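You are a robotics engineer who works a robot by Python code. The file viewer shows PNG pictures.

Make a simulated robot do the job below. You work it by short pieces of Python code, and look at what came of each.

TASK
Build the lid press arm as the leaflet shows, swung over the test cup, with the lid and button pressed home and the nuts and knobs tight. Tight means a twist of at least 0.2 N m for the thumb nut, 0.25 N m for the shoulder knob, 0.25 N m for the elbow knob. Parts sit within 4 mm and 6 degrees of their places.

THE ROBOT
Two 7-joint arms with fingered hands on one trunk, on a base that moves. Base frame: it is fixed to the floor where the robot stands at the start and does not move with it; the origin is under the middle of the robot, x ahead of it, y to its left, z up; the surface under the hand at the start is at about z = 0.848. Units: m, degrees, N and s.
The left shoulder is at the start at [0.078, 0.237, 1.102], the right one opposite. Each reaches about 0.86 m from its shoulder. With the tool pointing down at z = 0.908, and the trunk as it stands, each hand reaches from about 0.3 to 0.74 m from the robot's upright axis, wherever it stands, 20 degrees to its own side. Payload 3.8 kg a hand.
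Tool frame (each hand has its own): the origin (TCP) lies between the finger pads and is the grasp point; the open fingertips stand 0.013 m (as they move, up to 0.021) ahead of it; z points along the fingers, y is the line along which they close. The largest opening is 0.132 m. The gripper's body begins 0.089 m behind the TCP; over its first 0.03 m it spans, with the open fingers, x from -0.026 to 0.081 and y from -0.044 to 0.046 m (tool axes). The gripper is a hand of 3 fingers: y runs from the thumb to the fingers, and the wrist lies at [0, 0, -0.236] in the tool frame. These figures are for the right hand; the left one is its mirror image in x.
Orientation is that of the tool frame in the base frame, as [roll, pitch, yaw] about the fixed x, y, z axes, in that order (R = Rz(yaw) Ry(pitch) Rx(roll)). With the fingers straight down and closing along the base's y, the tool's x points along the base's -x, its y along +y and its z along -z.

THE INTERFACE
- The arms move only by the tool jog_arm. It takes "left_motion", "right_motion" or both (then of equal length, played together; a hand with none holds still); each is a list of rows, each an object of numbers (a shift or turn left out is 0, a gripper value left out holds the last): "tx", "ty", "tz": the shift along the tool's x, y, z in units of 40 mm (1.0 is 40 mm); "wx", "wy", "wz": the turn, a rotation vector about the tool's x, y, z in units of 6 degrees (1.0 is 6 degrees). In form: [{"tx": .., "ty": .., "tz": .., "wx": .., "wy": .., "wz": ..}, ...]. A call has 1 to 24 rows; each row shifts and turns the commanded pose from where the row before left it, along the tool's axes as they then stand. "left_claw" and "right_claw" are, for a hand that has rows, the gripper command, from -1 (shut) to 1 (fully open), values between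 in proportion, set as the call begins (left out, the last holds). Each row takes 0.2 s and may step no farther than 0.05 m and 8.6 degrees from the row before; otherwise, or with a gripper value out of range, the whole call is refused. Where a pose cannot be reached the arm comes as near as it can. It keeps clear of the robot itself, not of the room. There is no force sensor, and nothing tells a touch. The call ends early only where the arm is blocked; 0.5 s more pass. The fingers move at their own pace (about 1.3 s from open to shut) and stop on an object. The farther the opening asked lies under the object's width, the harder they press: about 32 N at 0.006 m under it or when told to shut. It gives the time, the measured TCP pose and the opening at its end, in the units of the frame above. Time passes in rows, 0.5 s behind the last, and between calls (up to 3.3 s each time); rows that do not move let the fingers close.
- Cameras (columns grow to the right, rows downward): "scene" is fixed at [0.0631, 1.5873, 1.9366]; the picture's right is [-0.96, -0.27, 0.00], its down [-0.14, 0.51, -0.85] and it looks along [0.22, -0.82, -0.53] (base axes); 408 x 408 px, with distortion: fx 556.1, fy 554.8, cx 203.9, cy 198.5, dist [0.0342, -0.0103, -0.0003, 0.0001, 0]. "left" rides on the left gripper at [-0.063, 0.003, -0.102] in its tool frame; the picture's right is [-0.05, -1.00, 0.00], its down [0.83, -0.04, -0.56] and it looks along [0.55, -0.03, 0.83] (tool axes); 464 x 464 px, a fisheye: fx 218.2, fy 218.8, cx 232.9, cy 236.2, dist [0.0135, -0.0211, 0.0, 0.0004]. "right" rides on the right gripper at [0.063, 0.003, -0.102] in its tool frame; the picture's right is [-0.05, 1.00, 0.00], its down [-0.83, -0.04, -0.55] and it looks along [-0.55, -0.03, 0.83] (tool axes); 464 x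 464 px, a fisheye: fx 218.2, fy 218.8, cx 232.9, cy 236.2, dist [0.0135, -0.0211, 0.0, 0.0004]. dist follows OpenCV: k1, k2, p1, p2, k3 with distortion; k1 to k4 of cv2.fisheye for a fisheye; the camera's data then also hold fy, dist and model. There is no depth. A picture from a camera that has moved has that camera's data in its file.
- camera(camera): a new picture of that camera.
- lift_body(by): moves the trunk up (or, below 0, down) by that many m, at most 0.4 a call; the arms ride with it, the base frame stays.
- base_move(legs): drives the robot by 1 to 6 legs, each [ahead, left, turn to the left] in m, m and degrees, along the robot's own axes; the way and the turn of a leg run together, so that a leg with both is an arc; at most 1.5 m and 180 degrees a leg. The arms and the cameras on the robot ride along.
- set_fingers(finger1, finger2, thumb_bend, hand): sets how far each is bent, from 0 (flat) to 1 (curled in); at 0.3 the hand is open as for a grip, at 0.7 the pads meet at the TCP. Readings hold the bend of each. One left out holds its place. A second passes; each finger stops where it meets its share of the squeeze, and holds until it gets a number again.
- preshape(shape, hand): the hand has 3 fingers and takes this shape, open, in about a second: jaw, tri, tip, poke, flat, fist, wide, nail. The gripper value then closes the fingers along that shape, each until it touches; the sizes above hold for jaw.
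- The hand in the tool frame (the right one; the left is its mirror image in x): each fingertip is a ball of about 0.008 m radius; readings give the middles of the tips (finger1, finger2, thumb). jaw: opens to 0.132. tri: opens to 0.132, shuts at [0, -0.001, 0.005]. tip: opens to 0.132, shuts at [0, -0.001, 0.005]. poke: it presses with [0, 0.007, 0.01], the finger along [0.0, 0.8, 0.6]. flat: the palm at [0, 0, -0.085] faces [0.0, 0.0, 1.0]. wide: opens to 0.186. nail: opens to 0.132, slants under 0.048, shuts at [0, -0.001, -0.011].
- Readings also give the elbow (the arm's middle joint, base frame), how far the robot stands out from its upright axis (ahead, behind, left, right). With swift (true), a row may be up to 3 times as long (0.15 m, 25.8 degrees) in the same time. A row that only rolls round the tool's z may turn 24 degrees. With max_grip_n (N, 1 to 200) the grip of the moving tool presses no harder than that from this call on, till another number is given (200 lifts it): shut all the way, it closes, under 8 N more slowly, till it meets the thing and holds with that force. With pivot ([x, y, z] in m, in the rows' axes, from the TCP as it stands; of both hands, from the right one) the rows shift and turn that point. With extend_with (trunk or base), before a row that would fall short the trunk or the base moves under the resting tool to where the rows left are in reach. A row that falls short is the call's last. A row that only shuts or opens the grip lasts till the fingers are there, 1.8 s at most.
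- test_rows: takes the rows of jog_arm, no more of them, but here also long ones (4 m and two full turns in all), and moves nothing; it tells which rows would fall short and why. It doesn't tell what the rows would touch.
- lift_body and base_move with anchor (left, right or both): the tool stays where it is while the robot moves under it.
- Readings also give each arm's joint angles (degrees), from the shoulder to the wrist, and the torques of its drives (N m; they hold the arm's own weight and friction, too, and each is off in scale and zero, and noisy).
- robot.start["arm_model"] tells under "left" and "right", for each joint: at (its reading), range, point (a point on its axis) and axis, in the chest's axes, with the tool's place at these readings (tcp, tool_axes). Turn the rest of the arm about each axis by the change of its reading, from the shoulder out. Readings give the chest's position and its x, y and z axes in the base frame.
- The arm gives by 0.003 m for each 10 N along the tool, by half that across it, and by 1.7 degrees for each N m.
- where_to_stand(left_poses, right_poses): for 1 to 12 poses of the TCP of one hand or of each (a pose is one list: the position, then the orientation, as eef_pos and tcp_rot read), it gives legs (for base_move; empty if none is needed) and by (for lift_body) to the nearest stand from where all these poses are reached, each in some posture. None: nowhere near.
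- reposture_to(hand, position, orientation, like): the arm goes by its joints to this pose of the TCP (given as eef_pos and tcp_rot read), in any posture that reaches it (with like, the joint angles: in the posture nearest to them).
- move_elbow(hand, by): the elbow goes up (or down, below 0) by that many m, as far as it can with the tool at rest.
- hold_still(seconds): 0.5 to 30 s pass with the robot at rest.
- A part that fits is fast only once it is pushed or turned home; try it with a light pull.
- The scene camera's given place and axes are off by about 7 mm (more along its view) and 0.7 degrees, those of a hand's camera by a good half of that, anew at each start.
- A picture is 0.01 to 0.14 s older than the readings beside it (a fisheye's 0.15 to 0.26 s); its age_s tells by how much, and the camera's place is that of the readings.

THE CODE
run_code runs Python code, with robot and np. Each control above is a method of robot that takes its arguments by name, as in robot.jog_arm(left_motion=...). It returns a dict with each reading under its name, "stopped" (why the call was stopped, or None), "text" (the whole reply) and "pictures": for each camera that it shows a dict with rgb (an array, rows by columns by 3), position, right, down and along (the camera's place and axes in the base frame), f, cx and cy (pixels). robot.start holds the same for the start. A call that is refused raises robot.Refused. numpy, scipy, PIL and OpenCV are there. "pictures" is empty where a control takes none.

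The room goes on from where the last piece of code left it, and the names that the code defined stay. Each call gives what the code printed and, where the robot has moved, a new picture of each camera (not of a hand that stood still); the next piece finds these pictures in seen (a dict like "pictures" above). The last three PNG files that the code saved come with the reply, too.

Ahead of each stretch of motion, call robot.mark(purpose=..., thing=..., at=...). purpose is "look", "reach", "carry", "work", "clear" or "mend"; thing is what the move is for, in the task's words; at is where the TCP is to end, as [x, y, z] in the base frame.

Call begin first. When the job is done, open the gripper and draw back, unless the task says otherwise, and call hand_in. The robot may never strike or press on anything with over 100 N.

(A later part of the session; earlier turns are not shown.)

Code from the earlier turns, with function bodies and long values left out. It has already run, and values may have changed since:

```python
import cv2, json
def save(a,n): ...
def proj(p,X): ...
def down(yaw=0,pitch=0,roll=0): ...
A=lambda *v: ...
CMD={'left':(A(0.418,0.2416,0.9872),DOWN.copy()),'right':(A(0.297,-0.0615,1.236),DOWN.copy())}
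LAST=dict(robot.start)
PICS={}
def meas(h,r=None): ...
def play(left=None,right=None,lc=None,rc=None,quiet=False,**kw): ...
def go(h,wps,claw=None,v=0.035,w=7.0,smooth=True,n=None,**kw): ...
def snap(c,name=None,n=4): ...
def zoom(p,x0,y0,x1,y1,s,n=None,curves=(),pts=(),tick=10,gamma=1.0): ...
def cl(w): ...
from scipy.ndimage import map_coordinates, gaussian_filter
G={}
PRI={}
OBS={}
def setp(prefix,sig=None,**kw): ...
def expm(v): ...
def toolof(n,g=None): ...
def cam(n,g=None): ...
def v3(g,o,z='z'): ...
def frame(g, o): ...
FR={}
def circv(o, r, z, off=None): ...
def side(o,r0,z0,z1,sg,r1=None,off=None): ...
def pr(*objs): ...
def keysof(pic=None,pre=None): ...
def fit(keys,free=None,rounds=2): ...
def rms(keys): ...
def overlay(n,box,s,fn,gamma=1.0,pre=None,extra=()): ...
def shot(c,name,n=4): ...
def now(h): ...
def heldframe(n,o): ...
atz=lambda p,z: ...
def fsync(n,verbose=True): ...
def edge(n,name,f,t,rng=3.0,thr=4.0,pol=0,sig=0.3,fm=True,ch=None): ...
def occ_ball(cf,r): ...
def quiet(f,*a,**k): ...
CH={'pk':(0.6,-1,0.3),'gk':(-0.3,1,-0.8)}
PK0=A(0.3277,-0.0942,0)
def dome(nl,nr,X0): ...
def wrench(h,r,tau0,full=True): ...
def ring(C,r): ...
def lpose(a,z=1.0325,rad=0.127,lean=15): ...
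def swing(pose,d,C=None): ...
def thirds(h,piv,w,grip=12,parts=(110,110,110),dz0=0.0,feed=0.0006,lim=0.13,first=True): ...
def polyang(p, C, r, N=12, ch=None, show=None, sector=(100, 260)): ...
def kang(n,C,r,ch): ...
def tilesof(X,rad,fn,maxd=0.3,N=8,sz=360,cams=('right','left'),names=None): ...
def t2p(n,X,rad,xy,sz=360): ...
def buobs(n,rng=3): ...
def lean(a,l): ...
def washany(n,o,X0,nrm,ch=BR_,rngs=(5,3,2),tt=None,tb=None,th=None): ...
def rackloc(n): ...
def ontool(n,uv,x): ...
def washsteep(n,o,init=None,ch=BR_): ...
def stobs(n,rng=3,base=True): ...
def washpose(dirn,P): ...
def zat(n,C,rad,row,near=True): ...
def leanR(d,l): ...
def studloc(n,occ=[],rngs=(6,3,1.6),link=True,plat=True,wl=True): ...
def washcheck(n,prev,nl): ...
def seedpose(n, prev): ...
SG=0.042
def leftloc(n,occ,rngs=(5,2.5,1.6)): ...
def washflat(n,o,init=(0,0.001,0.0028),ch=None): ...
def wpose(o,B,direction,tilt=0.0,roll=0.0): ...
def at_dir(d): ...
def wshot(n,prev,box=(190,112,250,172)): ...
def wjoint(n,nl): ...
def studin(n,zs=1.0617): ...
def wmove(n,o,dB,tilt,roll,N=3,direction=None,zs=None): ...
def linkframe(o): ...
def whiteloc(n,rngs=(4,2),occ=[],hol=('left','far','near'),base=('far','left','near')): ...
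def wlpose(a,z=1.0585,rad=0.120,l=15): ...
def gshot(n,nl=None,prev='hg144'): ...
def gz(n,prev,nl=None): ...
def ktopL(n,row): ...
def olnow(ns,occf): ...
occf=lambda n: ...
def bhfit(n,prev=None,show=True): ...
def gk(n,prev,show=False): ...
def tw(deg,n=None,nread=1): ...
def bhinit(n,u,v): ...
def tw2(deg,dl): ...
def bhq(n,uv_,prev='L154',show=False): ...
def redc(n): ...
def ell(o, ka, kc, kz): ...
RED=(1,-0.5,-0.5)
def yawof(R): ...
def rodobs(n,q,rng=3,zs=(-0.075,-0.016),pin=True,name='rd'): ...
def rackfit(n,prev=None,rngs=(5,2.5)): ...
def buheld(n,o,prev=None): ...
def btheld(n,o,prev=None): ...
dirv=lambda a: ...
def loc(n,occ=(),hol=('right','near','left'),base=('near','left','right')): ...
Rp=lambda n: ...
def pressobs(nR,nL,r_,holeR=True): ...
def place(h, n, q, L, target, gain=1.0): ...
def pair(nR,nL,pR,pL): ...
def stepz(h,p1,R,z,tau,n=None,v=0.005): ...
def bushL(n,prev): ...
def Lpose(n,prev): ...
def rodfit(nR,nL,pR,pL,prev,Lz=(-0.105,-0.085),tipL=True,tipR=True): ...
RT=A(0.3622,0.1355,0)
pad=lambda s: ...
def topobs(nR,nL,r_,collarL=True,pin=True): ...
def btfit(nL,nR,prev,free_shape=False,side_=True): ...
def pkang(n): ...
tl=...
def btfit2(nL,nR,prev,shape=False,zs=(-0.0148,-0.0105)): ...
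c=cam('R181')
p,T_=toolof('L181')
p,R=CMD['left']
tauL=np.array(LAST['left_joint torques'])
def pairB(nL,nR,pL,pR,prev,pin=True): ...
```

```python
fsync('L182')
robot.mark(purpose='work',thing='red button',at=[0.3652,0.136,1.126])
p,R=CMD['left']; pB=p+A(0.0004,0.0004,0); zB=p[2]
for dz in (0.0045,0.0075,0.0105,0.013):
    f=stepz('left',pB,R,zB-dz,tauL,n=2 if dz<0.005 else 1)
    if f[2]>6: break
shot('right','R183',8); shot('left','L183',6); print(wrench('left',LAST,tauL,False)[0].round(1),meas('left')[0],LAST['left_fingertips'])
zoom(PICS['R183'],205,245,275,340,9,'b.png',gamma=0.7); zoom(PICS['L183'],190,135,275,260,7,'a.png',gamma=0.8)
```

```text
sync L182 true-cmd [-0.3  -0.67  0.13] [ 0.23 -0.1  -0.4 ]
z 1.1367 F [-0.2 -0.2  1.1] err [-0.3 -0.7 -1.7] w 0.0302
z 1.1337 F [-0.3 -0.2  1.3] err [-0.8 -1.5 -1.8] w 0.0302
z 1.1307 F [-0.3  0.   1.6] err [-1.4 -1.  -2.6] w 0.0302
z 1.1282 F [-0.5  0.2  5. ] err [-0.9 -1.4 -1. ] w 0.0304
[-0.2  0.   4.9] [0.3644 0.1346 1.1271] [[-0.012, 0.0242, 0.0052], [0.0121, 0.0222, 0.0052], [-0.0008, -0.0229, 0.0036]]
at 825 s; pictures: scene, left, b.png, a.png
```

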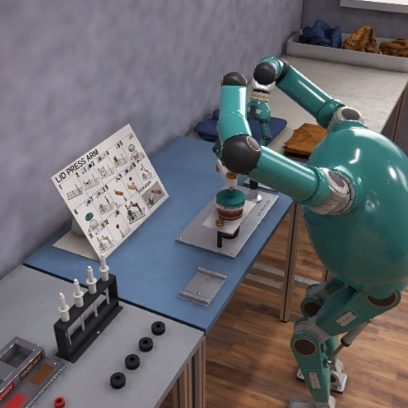

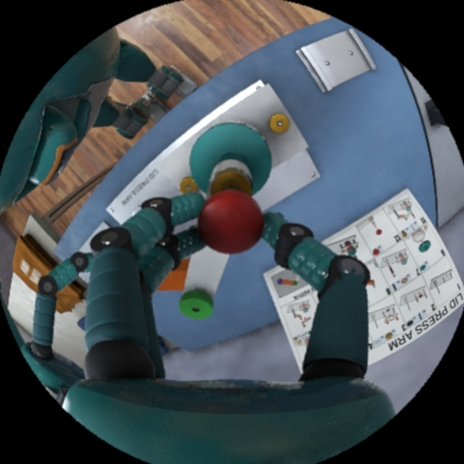

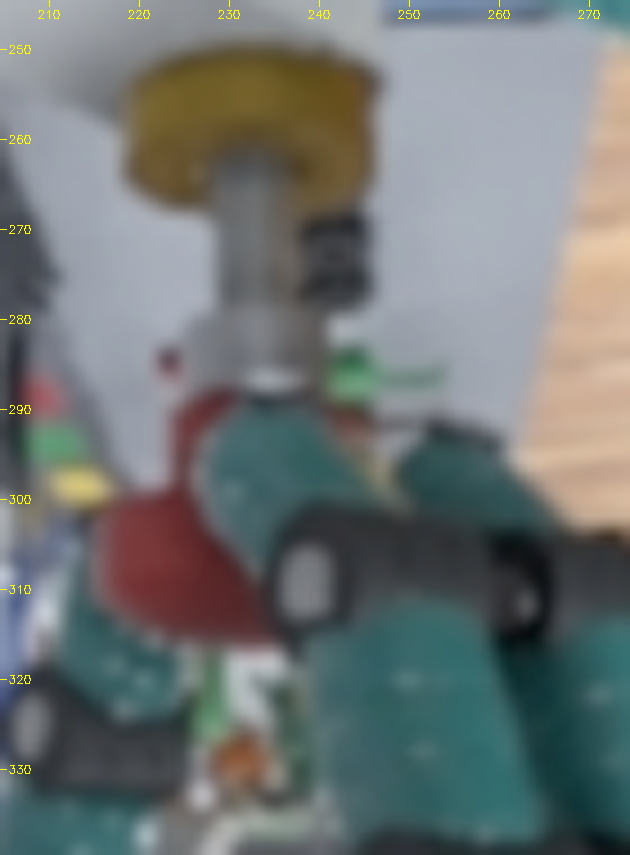

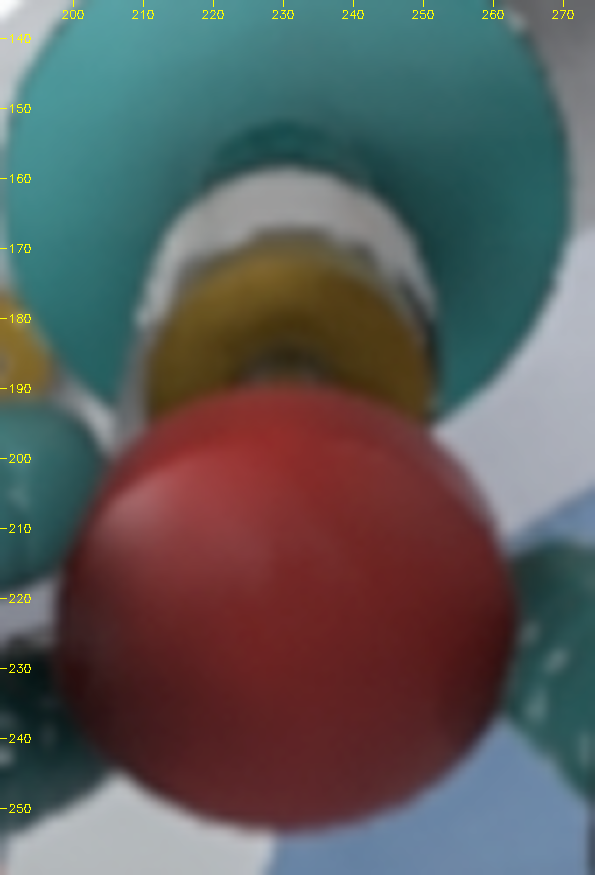

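```python
def btop(n):
    # image row of the dome's top and of the collar's lower edge in the right picture
    im=cv2.GaussianBlur(PICS[n]['rgb'].astype(np.float32),(0,0),0.5); v=(im[...,0]-0.5*im[...,1]-0.5*im[...,2])[:,225:231].mean(1); g=v[:-1]-v[1:]; i=305+g[305:335].argmax(); w=np.clip(g[i-2:i+3],0,None); return float((w*(np.arange(i-2,i+3)+0.5)).sum()/w.sum())
print([round(btop(n),2) for n in ('R182','R183')])
for i,dz in enumerate((0.015,0.017,0.019)):
    f=stepz('left',pB,R,zB-dz,tauL,n=1); n='R184%s'%'abc'[i]; PICS[n]=snap('right',None,4); print('  top row %.2f'%btop(n),LAST['left_fingertips'])
    if f[2]>17: break
shot('right','R184',8); shot('left','L184',6); print(wrench('left',LAST,tauL,False)[0].round(1),meas('left')[0],LAST['left_fingertips'],btop('R184'))
zoom(PICS['R184'],205,245,275,340,9,'b.png',gamma=0.7); zoom(PICS['L184'],190,135,275,260,7,'a.png',gamma=0.8)
```

```text
[325.32, 316.38]
z 1.1262 F [-0.  -0.1  6.6] err [-0.9 -1.6  0.5] w 0.0306
  top row 316.35 [[-0.0117, 0.0242, 0.0046], [0.0121, 0.0222, 0.0052], [-0.0008, -0.0229, 0.0036]]
z 1.1242 F [-0.4  0.3 11.9] err [-1.2 -2.1  1.7] w 0.031
  top row 316.29 [[-0.0117, 0.0242, 0.0046], [0.0121, 0.0222, 0.0052], [-0.0008, -0.0229, 0.0036]]
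z 1.1222 F [-0.1 -0.2 11.7] err [-1.3 -0.9  2. ] w 0.0311
  top row 315.52 [[-0.0117, 0.0242, 0.0046], [0.0121, 0.0222, 0.0052], [-0.0008, -0.0229, 0.0036]]
[-0.3 -0.6 11.7] [0.3638 0.135  1.1244] [[-0.0117, 0.0242, 0.0046], [0.0121, 0.0222, 0.0052], [-0.0008, -0.0229, 0.0036]] 315.414802932623
at 827 s; pictures: scene, b.png, a.png
```

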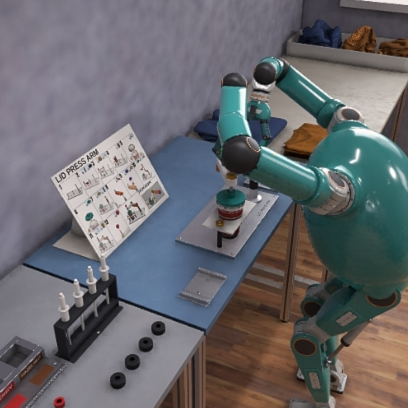

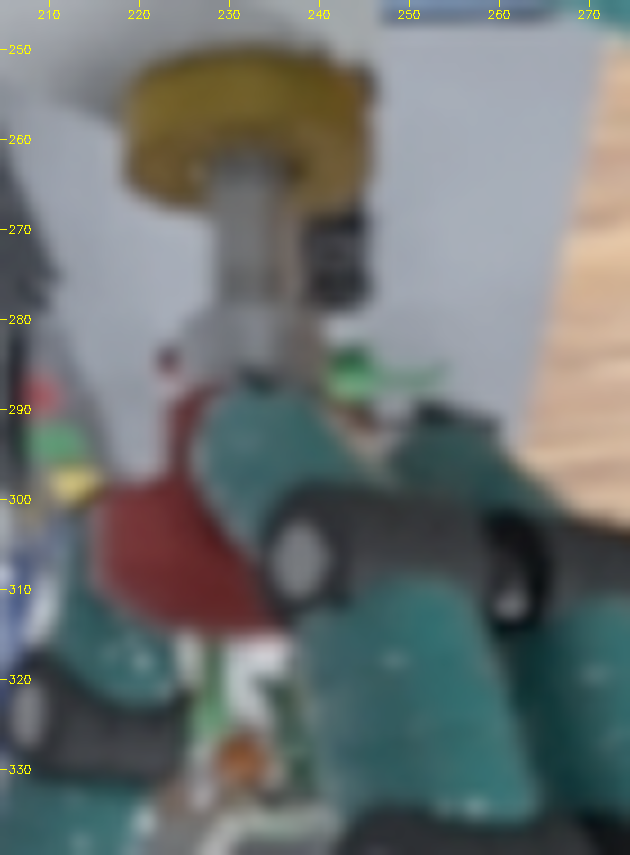

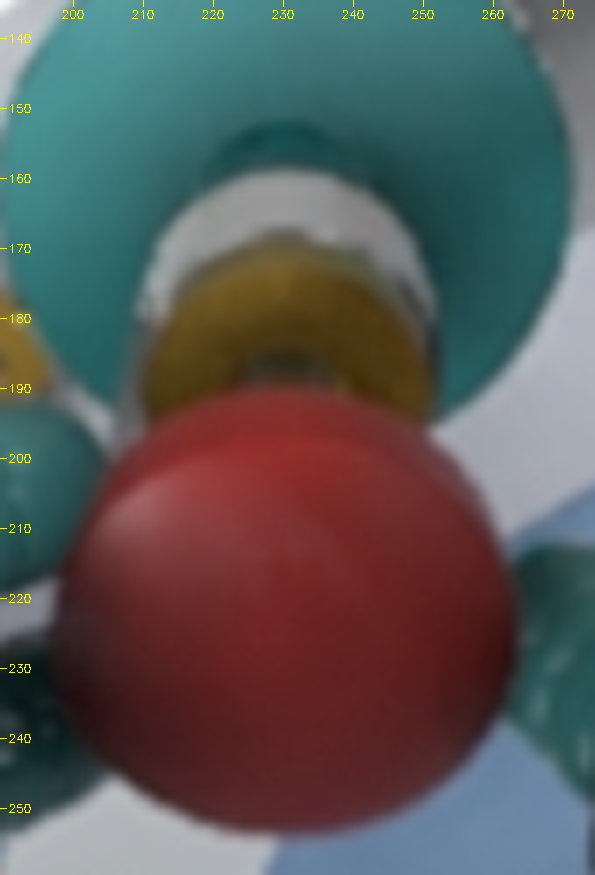

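```python
c=cam('R182'); zz=lambda row:(lambda zs:np.interp(row,proj(c,np.c_[np.full(len(zs),0.3628),np.full(len(zs),0.136),zs])[:,1],zs))(np.arange(1.06,1.2,0.001))
PICS['R181']['rgb'].shape
for n in ('R182','R183','R184'): print(n,round(btop(n),2),round(zz(btop(n)),4))
def Ltrue(n,prev):
    for k in ('tx','ty','tz','rx','ry','rz'): G['p'+n+'.'+k]=G['p'+prev+'.'+k]
    quiet(loc,n,[occ_ball(lambda:Rp(n),0.022)],('left','near'),('left','near','far'))
    for r_ in (3,1.5):
        topobs(None,n,r_,collarL=False); fit(keysof(n),free=['p'+n+'.'],rounds=2)
    print(n,Rp(n).round(4),np.round(PICS[n]['tcp'][0],4),np.round(PICS[n]['cmd'][0],4))
for n,pv in (('L182','L182'),('L183','L182'),('L184','L183')): Ltrue(n,pv)
save(np.hstack([zoom(PICS[n],212,272,250,330,9,None,gamma=0.6) for n in ('R182','R183','R184')]),'b.png')
```

```text
R182 325.32 1.1473
R183 316.38 1.1379
R184 315.41 1.1369
L182 [0.3647 0.1357 1.1409] [0.3633 0.1344 1.1394] [0.3651 0.1363 1.141 ]
L183 [0.365  0.1355 1.1299] [0.3644 0.1346 1.1271] [0.3652 0.136  1.1282]
L184 [0.3654 0.136  1.1276] [0.3638 0.135  1.1244] [0.3652 0.136  1.1222]
at 827 s; pictures: b.png
```

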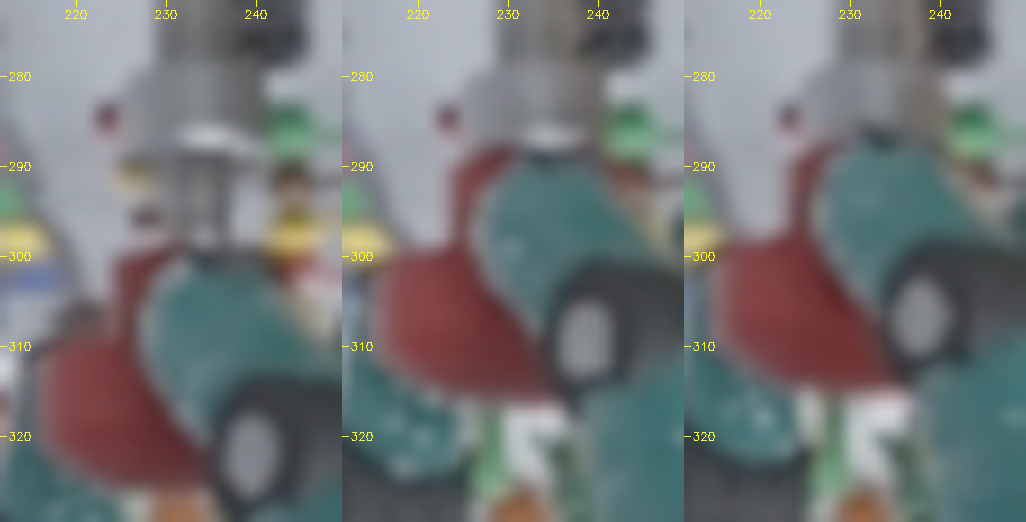

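```python
for i,dz in enumerate((0.021,0.023,0.025)):
    f=stepz('left',pB,R,zB-dz,tauL,n=1); n='R185%s'%'abc'[i]; PICS[n]=snap('right',None,4); print('  top row %.2f'%btop(n),LAST['left_fingertips'])
    if f[2]>21: break
shot('right','R185',8); shot('left','L185',6); print(wrench('left',LAST,tauL,False)[0].round(1),meas('left')[0],LAST['left_fingertips'],btop('R185'))
Ltrue('L185','L184')
save(np.hstack([zoom(PICS[n],212,245,250,330,9,None,gamma=0.6) for n in ('R183','R184','R185')]),'b.png'); zoom(PICS['L185'],190,135,275,260,7,'a.png',gamma=0.8)
```

```text
z 1.1202 F [-0.5 -0.7 17.5] err [-0.8 -1.4  3.7] w 0.0308
  top row 315.33 [[-0.0117, 0.0242, 0.0046], [0.0121, 0.0222, 0.0052], [-0.0008, -0.0229, 0.0036]]
z 1.1182 F [-0.2 -0.6 20. ] err [-1.  -1.8  6.3] w 0.0308
  top row 314.64 [[-0.0117, 0.0242, 0.0046], [0.0121, 0.0222, 0.0052], [-0.0008, -0.0229, 0.0036]]
z 1.1162 F [ 0.2 -0.2 23.5] err [-0.1 -2.4  8.3] w 0.0317
  top row 314.64 [[-0.0117, 0.0242, 0.0046], [0.012, 0.0235, 0.0052], [-0.0001, -0.0219, 0.0034]]
[ 0.3  0.1 23.4] [0.3652 0.1337 1.1245] [[-0.0117, 0.0242, 0.0046], [0.012, 0.0235, 0.0052], [-0.0001, -0.0219, 0.0034]] 314.62434596109847
L185 [0.3652 0.1354 1.1258] [0.3652 0.1337 1.1245] [0.3652 0.136  1.1162]
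at 829 s; pictures: scene, b.png, a.png
```

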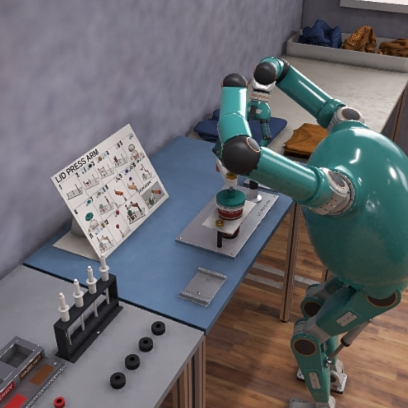

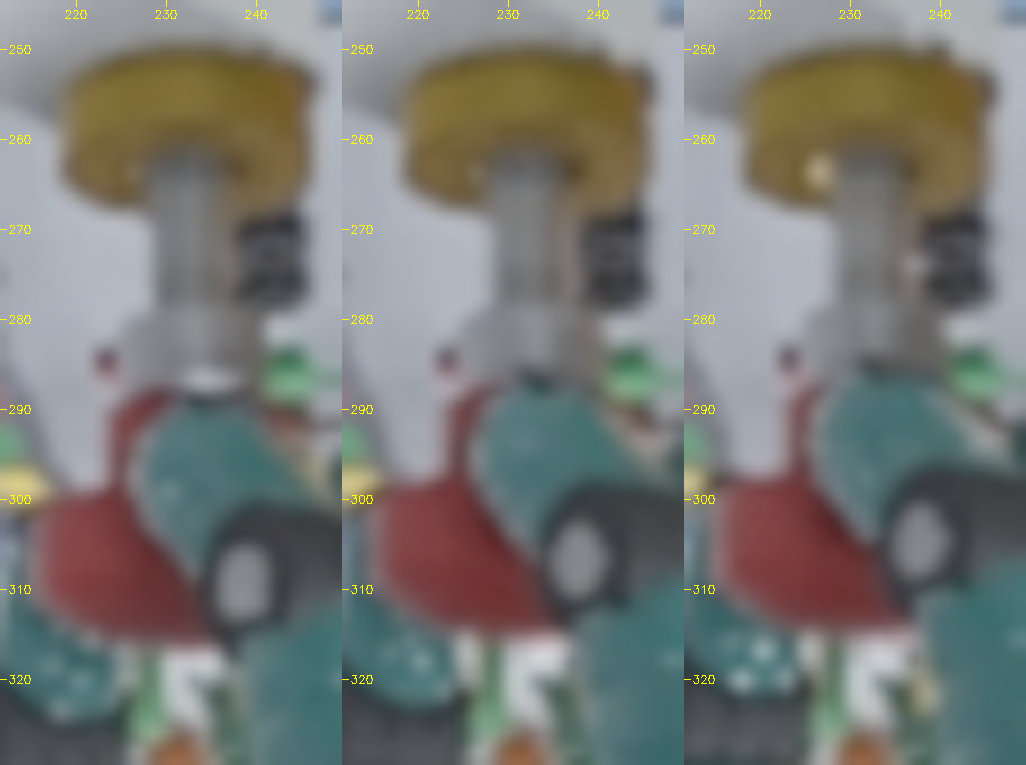

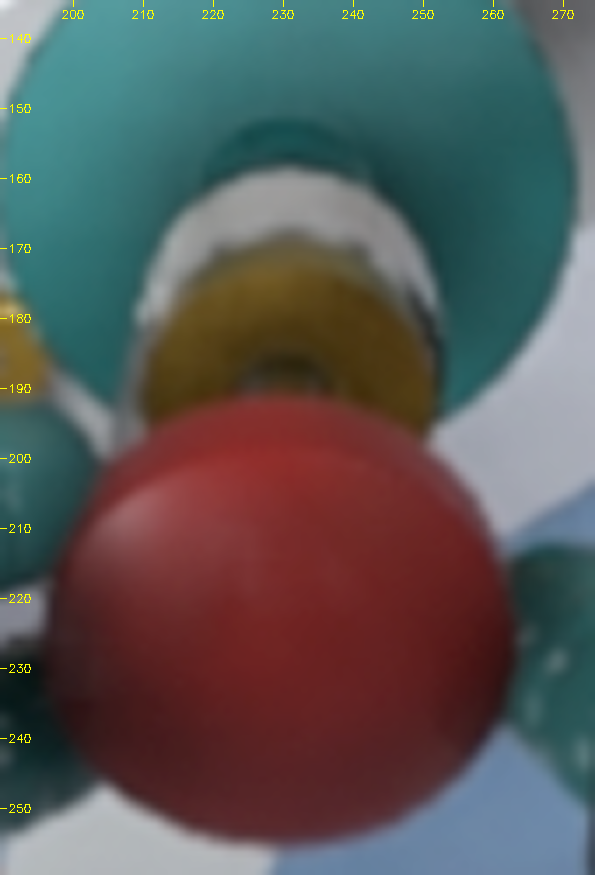

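```python
def rowshift(a,b,box,chan,rng=(-16,4)):
    x0,y0,x1,y1=box; f=lambda n:cv2.GaussianBlur((PICS[n]['rgb'].astype(np.float32)@np.array(chan,np.float32)),(0,0),0.6)
    Aa,Bb=f(a),f(b); Y,X=np.mgrid[y0:y1,x0:x1].astype(float); t=Aa[y0:y1,x0:x1]; best=[]
    for dy in np.arange(*rng,0.05):
        for dx in np.arange(-2,2.01,0.25):
            s=map_coordinates(Bb,[Y+dy,X+dx],order=1); s=s-s.mean(); u=t-t.mean(); best.append(((s*u).sum()/np.sqrt((s*s).sum()*(u*u).sum()),dy,dx))
    return np.round(max(best),2)
for b in ('R183','R184','R185a','R185b','R185'):
    print(b,'head',rowshift('R183',b,(213,296,229,319),RED,(-4,2)),'collar',rowshift('R183',b,(226,275,237,283),(1,1,1),(-3,2)),'bushing',rowshift('R183',b,(216,247,240,268),(1,0,-1),(-2,2)))
print('182->183',rowshift('R183','R182',(213,296,226,314),RED,(6,15)))
c=cam('R182'); cv=lambda r,z:proj(c,A(0.3628,0.136,z)+r*np.c_[np.cos(np.radians(np.arange(0,361,10.))),np.sin(np.radians(np.arange(0,361,10.))),np.zeros(37)])
tl=[zoom(PICS['R181'],215,272,250,304,14,None,gamma=0.6),zoom(PICS['R181'],215,272,250,304,14,None,[cv(0.0088,1.1082),cv(0.0088,1.0985),cv(0.004,1.1177)],gamma=0.6)]
tl2=[zoom(PICS['R185'],215,272,250,304,14,None,gamma=0.6),zoom(PICS['R185'],215,272,250,304,14,None,[cv(0.0111,1.1082)-[0.7,0],cv(0.0088,1.0985)-[0.7,0]],gamma=0.6)]
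save(np.vstack([np.hstack(tl),np.hstack(tl2)]),'b.png')
```

```text
R183 head [ 1. -0.  0.] collar [ 1. -0.  0.] bushing [1. 0. 0.]
R184 head [ 0.98 -0.8   0.  ] collar [ 1.   -0.25 -0.25] bushing [ 1.    0.05 -0.25]
R185a head [ 0.98 -0.9   0.  ] collar [ 0.99 -0.15 -0.25] bushing [ 1.    0.   -0.25]
R185b head [ 0.97 -1.1  -0.5 ] collar [ 0.98 -0.55 -0.75] bushing [ 1.    0.05 -0.25]
R185 head [ 0.96 -1.1   0.  ] collar [ 0.97 -0.7   0.  ] bushing [ 0.99  0.1  -0.25]
182->183 [ 0.84 10.1   0.5 ]
at 829 s; pictures: b.png
```

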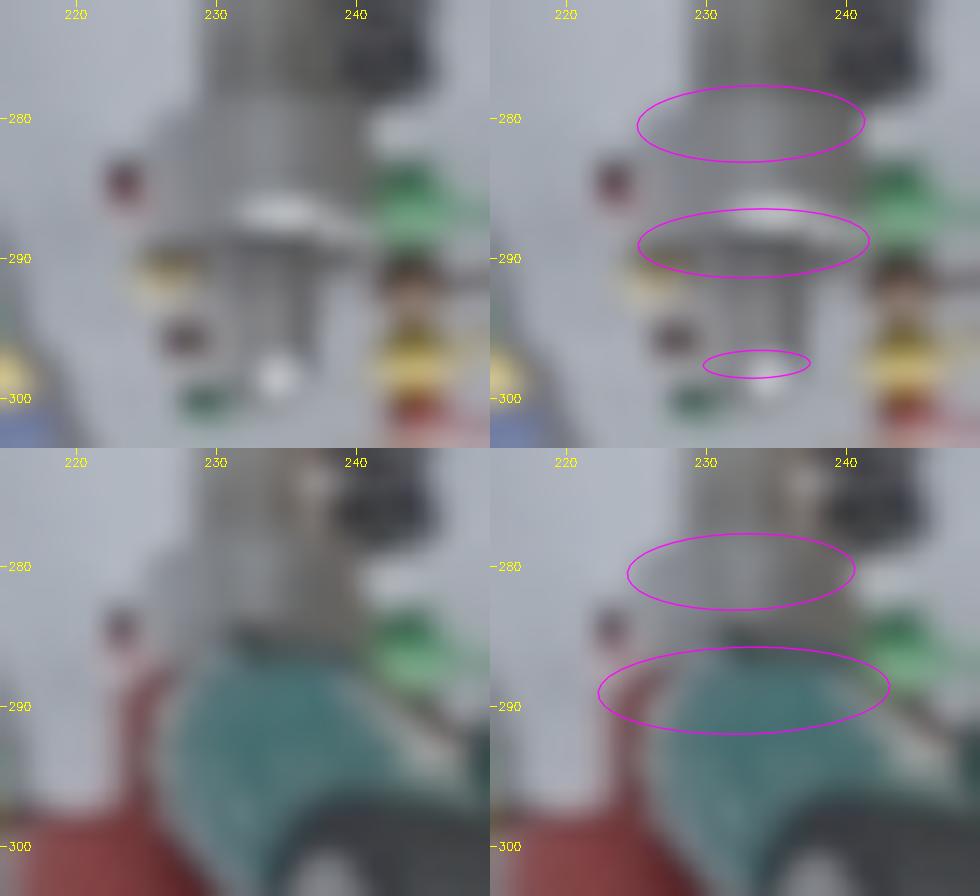

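```python
for i,dz in enumerate((0.0272,0.0295)):
    r=go('left',[(atz(pB,zB-dz),R)],n=1,quiet=True,max_grip_n=24,**({'claw':-1} if i==0 else {})); f=wrench('left',r,tauL,False)[0]
    n='R186%s'%'abc'[i]; PICS[n]=snap('right',None,6)
    print(dz,f.round(1),r['left_width'],r['left_fingertips'],meas('left')[0],'head',rowshift('R185',n,(213,295,228,318),RED,(-4,2)),'collar',rowshift('R185',n,(226,274,237,282),(1,1,1),(-3,2)))
    if f[2]>31: break
shot('right','R186',8); shot('left','L186',6); print(wrench('left',LAST,tauL,False)[0].round(1),meas('left')[0],LAST['left_fingertips'])
print('head',rowshift('R185','R186',(213,295,228,318),RED,(-4,2)),'collar',rowshift('R185','R186',(226,274,237,282),(1,1,1),(-3,2)))
save(np.hstack([zoom(PICS[n],212,245,250,330,9,None,gamma=0.6) for n in ('R183','R185','R186')]),'b.png'); zoom(PICS['L186'],190,135,275,260,7,'a.png',gamma=0.8)
```

```text
0.0272 [-1.1 -0.7  0.2] 0.0244 [[-0.0121, 0.0191, 0.0022], [0.0119, 0.0152, 0.0033], [0.0001, -0.0115, -0.0007]] [0.365  0.1344 1.1121] head [ 1.   -0.05  0.  ] collar [0.99 0.1  0.  ]
0.0295 [-0.7 -0.8  1.1] 0.0231 [[-0.0115, 0.0184, 0.0031], [0.0123, 0.0142, 0.003], [0.0, -0.012, 0.0003]] [0.3637 0.1342 1.1093] head [0.83 1.35 2.  ] collar [ 0.89  1.75 -2.  ]
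[-1.  -0.8  0.5] [0.3637 0.1342 1.1093] [[-0.0115, 0.0184, 0.0031], [0.0123, 0.0142, 0.003], [0.0, -0.012, 0.0003]]
head [0.85 0.7  2.  ] collar [ 0.94  1.4  -2.  ]
at 831 s; pictures: scene, left, b.png, a.png
```

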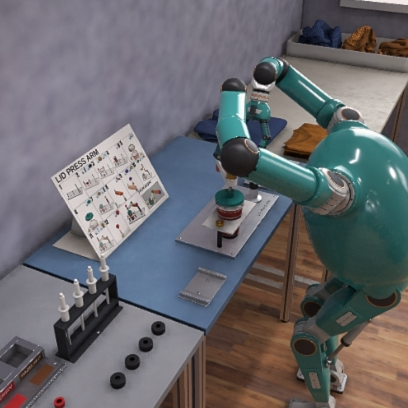

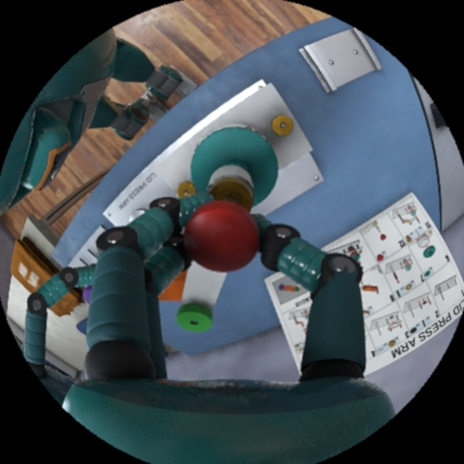

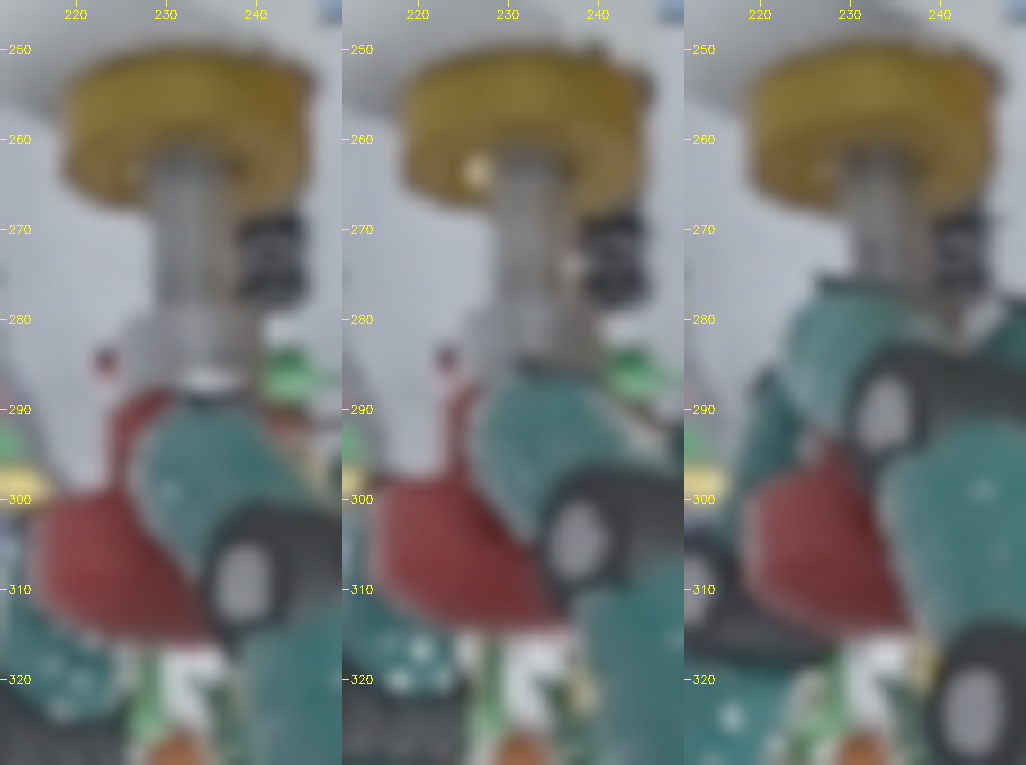

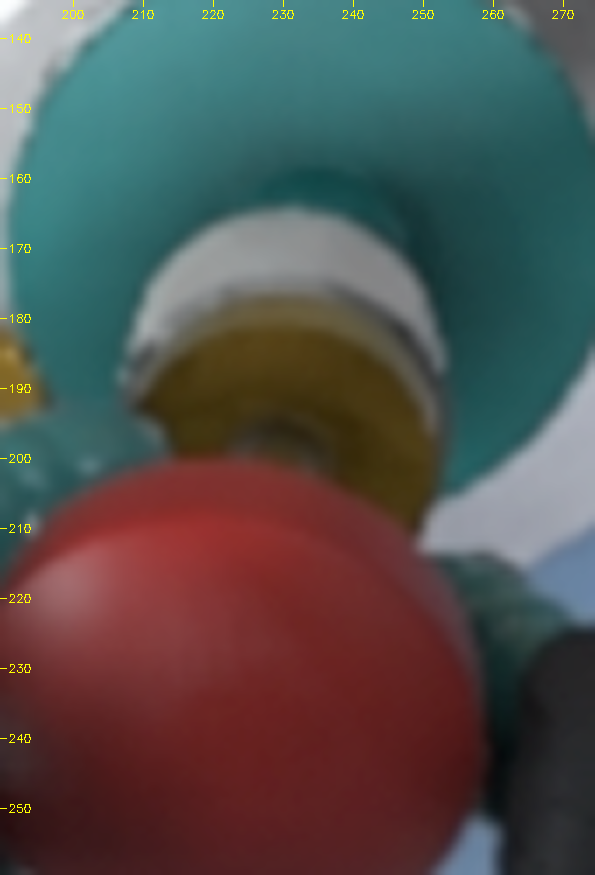

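```python
robot.mark(purpose='mend',thing='red button',at=[0.365,0.136,1.112])
r=play(left=[CMD['left']]*3,lc=cl(0.056),max_grip_n=12)
shot('right','R187',8); shot('left','L187',6); print(wrench('left',LAST,tauL,False)[0].round(1),meas('left')[0],LAST['left_fingertips'])
save(np.hstack([zoom(PICS[n],195,150,275,330,5,None,gamma=0.7) for n in ('R181','R187')]),'b.png'); zoom(PICS['L187'],175,110,295,290,5,'a.png',gamma=0.8)
```

```text
left t=832.4 pos [0.3639 0.1344 1.109 ] err mm [-1.3 -1.6 -2.7] rot err [ 0.1 -0.1 -0.6] w 0.0561 q [148.4, 76.4, -84.8, 117.6, -51.1, 96.6, 118.6] tau [10.31, -0.67, 4.1, -2.79, -0.07, -0.07, 0.01]
[ 0.  -0.   0.5] [0.3639 0.1344 1.109 ] [[-0.0122, 0.0355, 0.0053], [0.0119, 0.0351, 0.0051], [0.0003, -0.0371, 0.0038]]
at 833 s; pictures: scene, left, b.png, a.png
```

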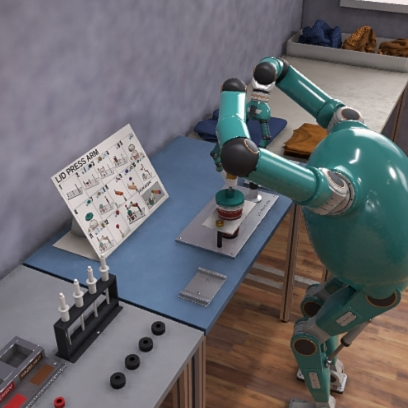

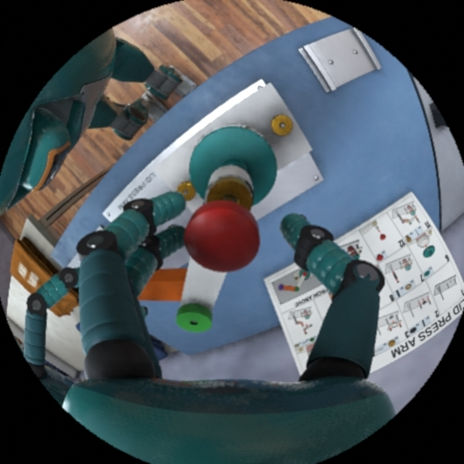

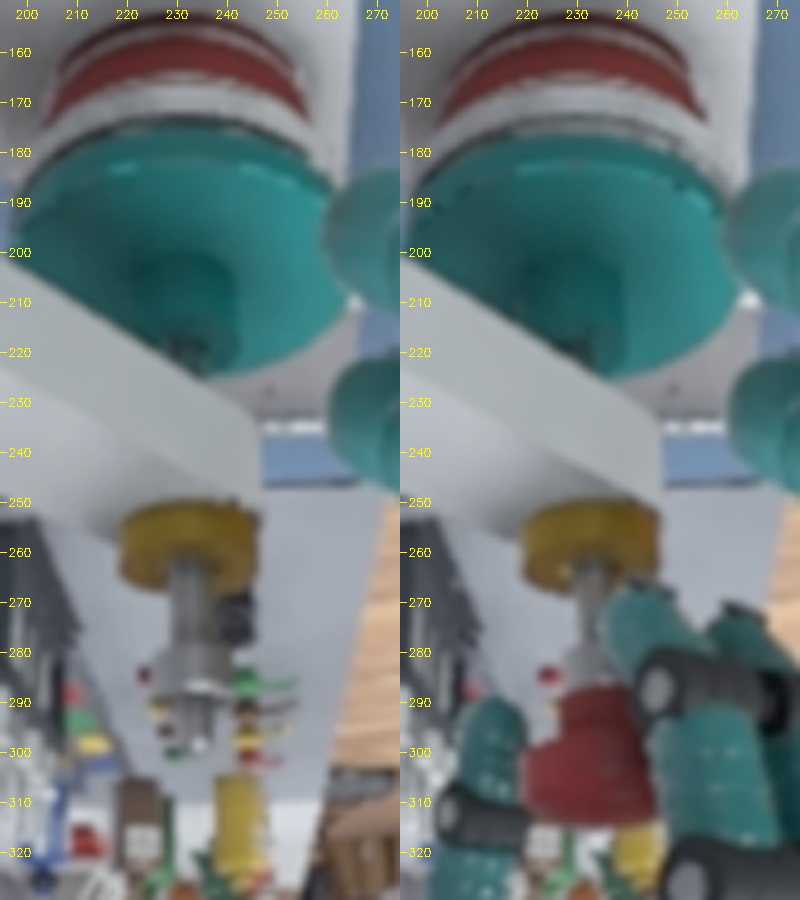

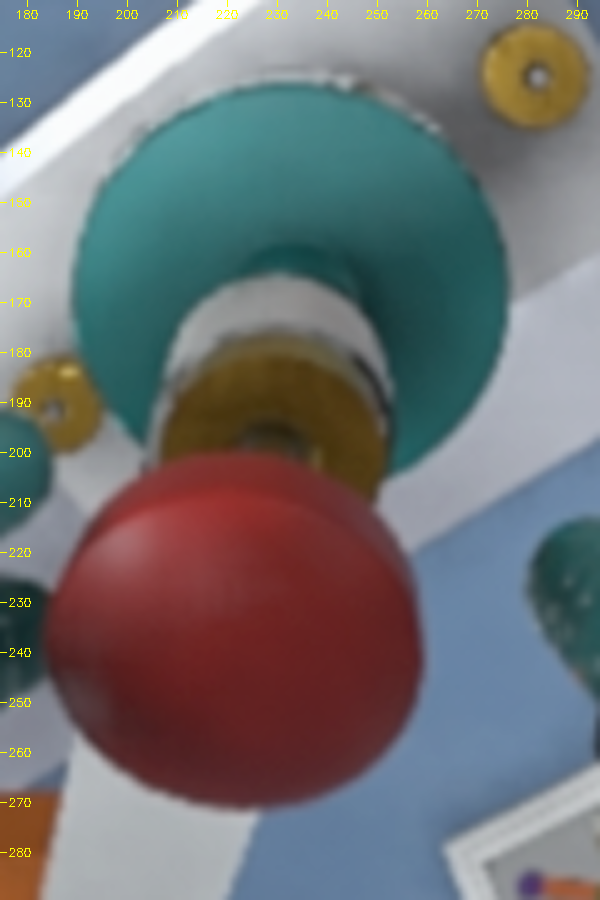

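```python
FR['pV']=lambda g:(A(g['pV.x'],g['pV.y'],g['pV.z']),expm([g['pV.rx'],g['pV.ry'],0]))
FR['bV']=lambda g:(A(g['bV.x'],g['bV.y'],g['bV.z']),expm([g['bV.rx'],g['bV.ry'],0]))
def state(nL,nR,pL,pR,btn=True,init=None,show=True):
    for m,pv in ((nR,pR),(nL,pL)):
        for k in ('tx','ty','tz','rx','ry','rz'): G['p'+m+'.'+k]=G['p'+pv+'.'+k]
        for k in keysof(m): del OBS[k]
    quiet(loc,nL,[occ_ball(lambda:atz(RT,1.125),0.026)],('left','near'),('left','near','far')); quiet(loc,nR,[occ_ball(lambda:atz(PK0,1.055),0.03)],('right','near','far'),('right','near'))
    setp('pV',x=(0.3622,0.004),y=(0.1357,0.004),z=(0.9963,0.001),rx=(0,0.03),ry=(0,0.03))
    setp('bS',x=(0.3628,0.002),y=(0.1358,0.002),z=(1.0773,0.0005))
    i=init if init is not None else A(0.3628,0.136,1.1265)
    setp('bV',x=(i[0],0.004),y=(i[1],0.004),z=(i[2],0.004),rx=(0,0.05),ry=(0,0.05))
    for m in (nL,nR): PICS[m]['occ']=[]
    for r_ in (5,3,1.6):
        edge(nL,'pV_o',circv('pV',0.0461,-0.0015),np.arange(-115,116,7.),rng=r_,fm=False,ch=(1,-0.6,0))
        edge(nR,'pV_n',circv('pV',0.0461,-0.0045),np.arange(-60,61,7.),rng=r_,fm=False,ch=(1,-0.8,0))
        edge(nR,'pV_f',circv('pV',0.0461,-0.0005),np.arange(118,170,7.)*SG,rng=r_,fm=False,ch=(1,-0.6,0))
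        edge(nL,'bS_b',circv('bS','bu.r',lambda g:g['bS.z']-0.0091),np.arange(-50,51,10.),rng=min(r_,3),fm=False,ch=(0,0,1))
        edge(nL,'bS_t',circv('bS','bu.r','bS.z'),np.r_[-80,-70,70,80.],rng=min(r_,3),fm=False,ch=(0,0,1))
        edge(nR,'bS_b',circv('bS','bu.r',lambda g:g['bS.z']-0.0091),np.arange(-80,81,10.),rng=min(r_,3),fm=False,ch=(0,0,1))
        if btn:
            edge(nL,'bV_o',ell('bV','bt.a0','bt.c0',0),np.arange(-100,101,10.),rng=r_,ch=RED,fm=False,sig=0.5)
            edge(nL,'bV_b',circv('bV','Bt.rh',lambda g:-g['Bt.hh']),np.arange(-40,41,10.),rng=r_,ch=RED,fm=False,sig=0.5)
            edge(nR,'bV_o',ell('bV','bt.a0','bt.c0',0),np.arange(-80,81,10.),rng=r_,ch=RED,fm=False,thr=10)
        ks=keysof(nL)+keysof(nR); fit(ks,free=['pV.','bS.','p'+nL+'.','p'+nR+'.']+(['bV.'] if btn else []),rounds=2)
    rms([k for k in ks if not k[1].startswith(('base','holS','rack'))]); pr('pV','bS','bV'); print('L tcp',Rp(nL).round(4),'true-cmd',((Rp(nL)-PICS[nL]['cmd'][0])*1e3).round(1))
    if show: overlay(nR,(190,160,275,330),5,'b.png',gamma=0.7); overlay(nL,(175,110,295,290),5,'a.png',gamma=0.8)
SG=1
c=cam('R181'); print(proj(c,circv('hb0',0.0461,0.996)(G,c['position'],np.array([140.,-140.]))))
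state('L181','R181','L181','R181',btn=False,show=False)
state('L187','R187','L185','R182',init=A(0.360,0.133,1.1265))
```

```text
[[212.1116 221.7725]
 [252.9326 220.628 ]]
L181/pV_o 33 0.62; L181/bS_b 11 0.47; L181/bS_t 4 0.76; R181/pV_n 16 0.47; R181/pV_f 2 1.07; R181/bS_b 17 0.37
pV x=361.9(0.2) y=134.7(0.2) z=991.0(0.3) rx=-45.7(7.6) ry=59.7(10.2)
bS x=362.4(0.2) y=136.1(0.3) z=1077.7(0.3)
bV x=362.8(0.0) y=136.0(0.0) z=1126.5(0.0) rx=0.0(0.0) ry=0.0(0.0)
L tcp [0.3631 0.1374 1.1788] true-cmd [-0.6  0.7  2.8]
L187/pV_o 32 0.44; L187/bS_b 9 0.78; L187/bS_t 3 0.34; L187/bV_o 21 0.31; L187/bV_b 9 0.31; R187/pV_n 15 0.53; R187/pV_f 0 0.00; R187/bS_b 17 0.37; R187/bV_o 6 0.43
pV x=365.6(0.2) y=135.4(0.2) z=994.9(0.5) rx=60.7(14.2) ry=13.6(10.8)
bS x=362.1(0.2) y=135.5(0.3) z=1077.6(0.3)
bV x=358.7(0.3) y=134.5(0.3) z=1127.6(0.3) rx=30.6(18.5) ry=-74.7(21.8)
L tcp [0.3651 0.136  1.1118] true-cmd [-0.1 -0.   0.1]
at 833 s; pictures: b.png, a.png
```

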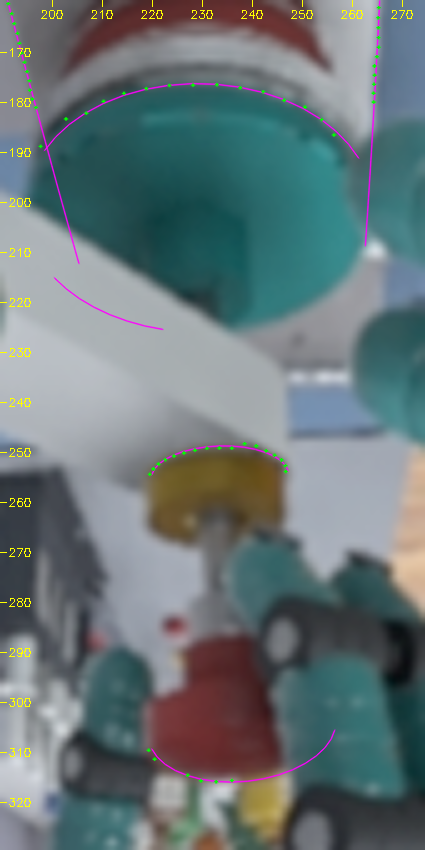

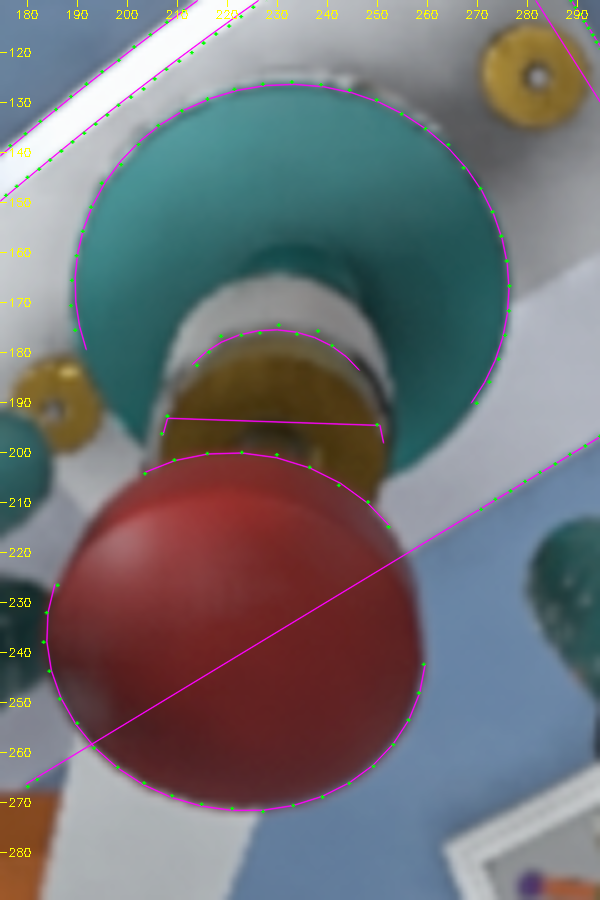

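```python
fsync('L187'); R=CMD['left'][1]
robot.mark(purpose='mend',thing='red button',at=[0.3645,0.1365,1.1285])
gB=A(0.3638,0.1361,1.1283)-down(130)@A(0,0.0009,0)
r=go('left',[(gB,R)],v=0.008,quiet=True)
r=play(left=[(gB,R)]*3,lc=cl(0.031),max_grip_n=8)
shot('right','R188',8); shot('left','L188',6); tauL=np.array(LAST['left_joint torques']); print(LAST['left_fingertips'])
SG=-1
state('L188','R188','L187','R187',init=A(0.3635,0.136,1.1265))
save(np.hstack([zoom(PICS[n],195,150,275,330,5,None,gamma=0.7) for n in ('R181','R187','R188')]),'c.png')
```

```text
sync L187 true-cmd [-0.13 -0.01  0.13] [ 0.28 -0.13 -0.45]
left t=835.7 pos [0.3642 0.1363 1.1255] err mm [-0.3 -0.4 -2.8] rot err [ 0.1 -0.1 -0.6] w 0.0322 q [149.5, 76.0, -83.9, 115.3, -49.8, 98.8, 118.1] tau [10.66, -1.27, 3.99, -3.4, -0.11, 0.04, 0.08]
[[-0.0119, 0.0237, 0.0051], [0.012, 0.0236, 0.0052], [0.0, -0.0234, 0.004]]
L188/pV_o 33 0.46; L188/bS_b 8 0.53; L188/bS_t 4 0.20; L188/bV_o 21 0.41; L188/bV_b 9 0.32; R188/pV_n 15 0.42; R188/pV_f 8 0.09; R188/bS_b 17 0.49; R188/bV_o 9 0.28
pV x=365.1(0.2) y=134.9(0.2) z=994.9(0.3) rx=60.3(4.3) ry=1.7(8.8)
bS x=363.2(0.2) y=135.5(0.3) z=1077.3(0.3)
bV x=363.5(0.3) y=136.3(0.3) z=1127.4(0.3) rx=-7.7(23.3) ry=-37.7(24.5)
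L tcp [0.3649 0.1366 1.1282] true-cmd [ 0.4 -0.1 -0.1]
at 836 s; pictures: scene, left, b.png, a.png, c.png
```

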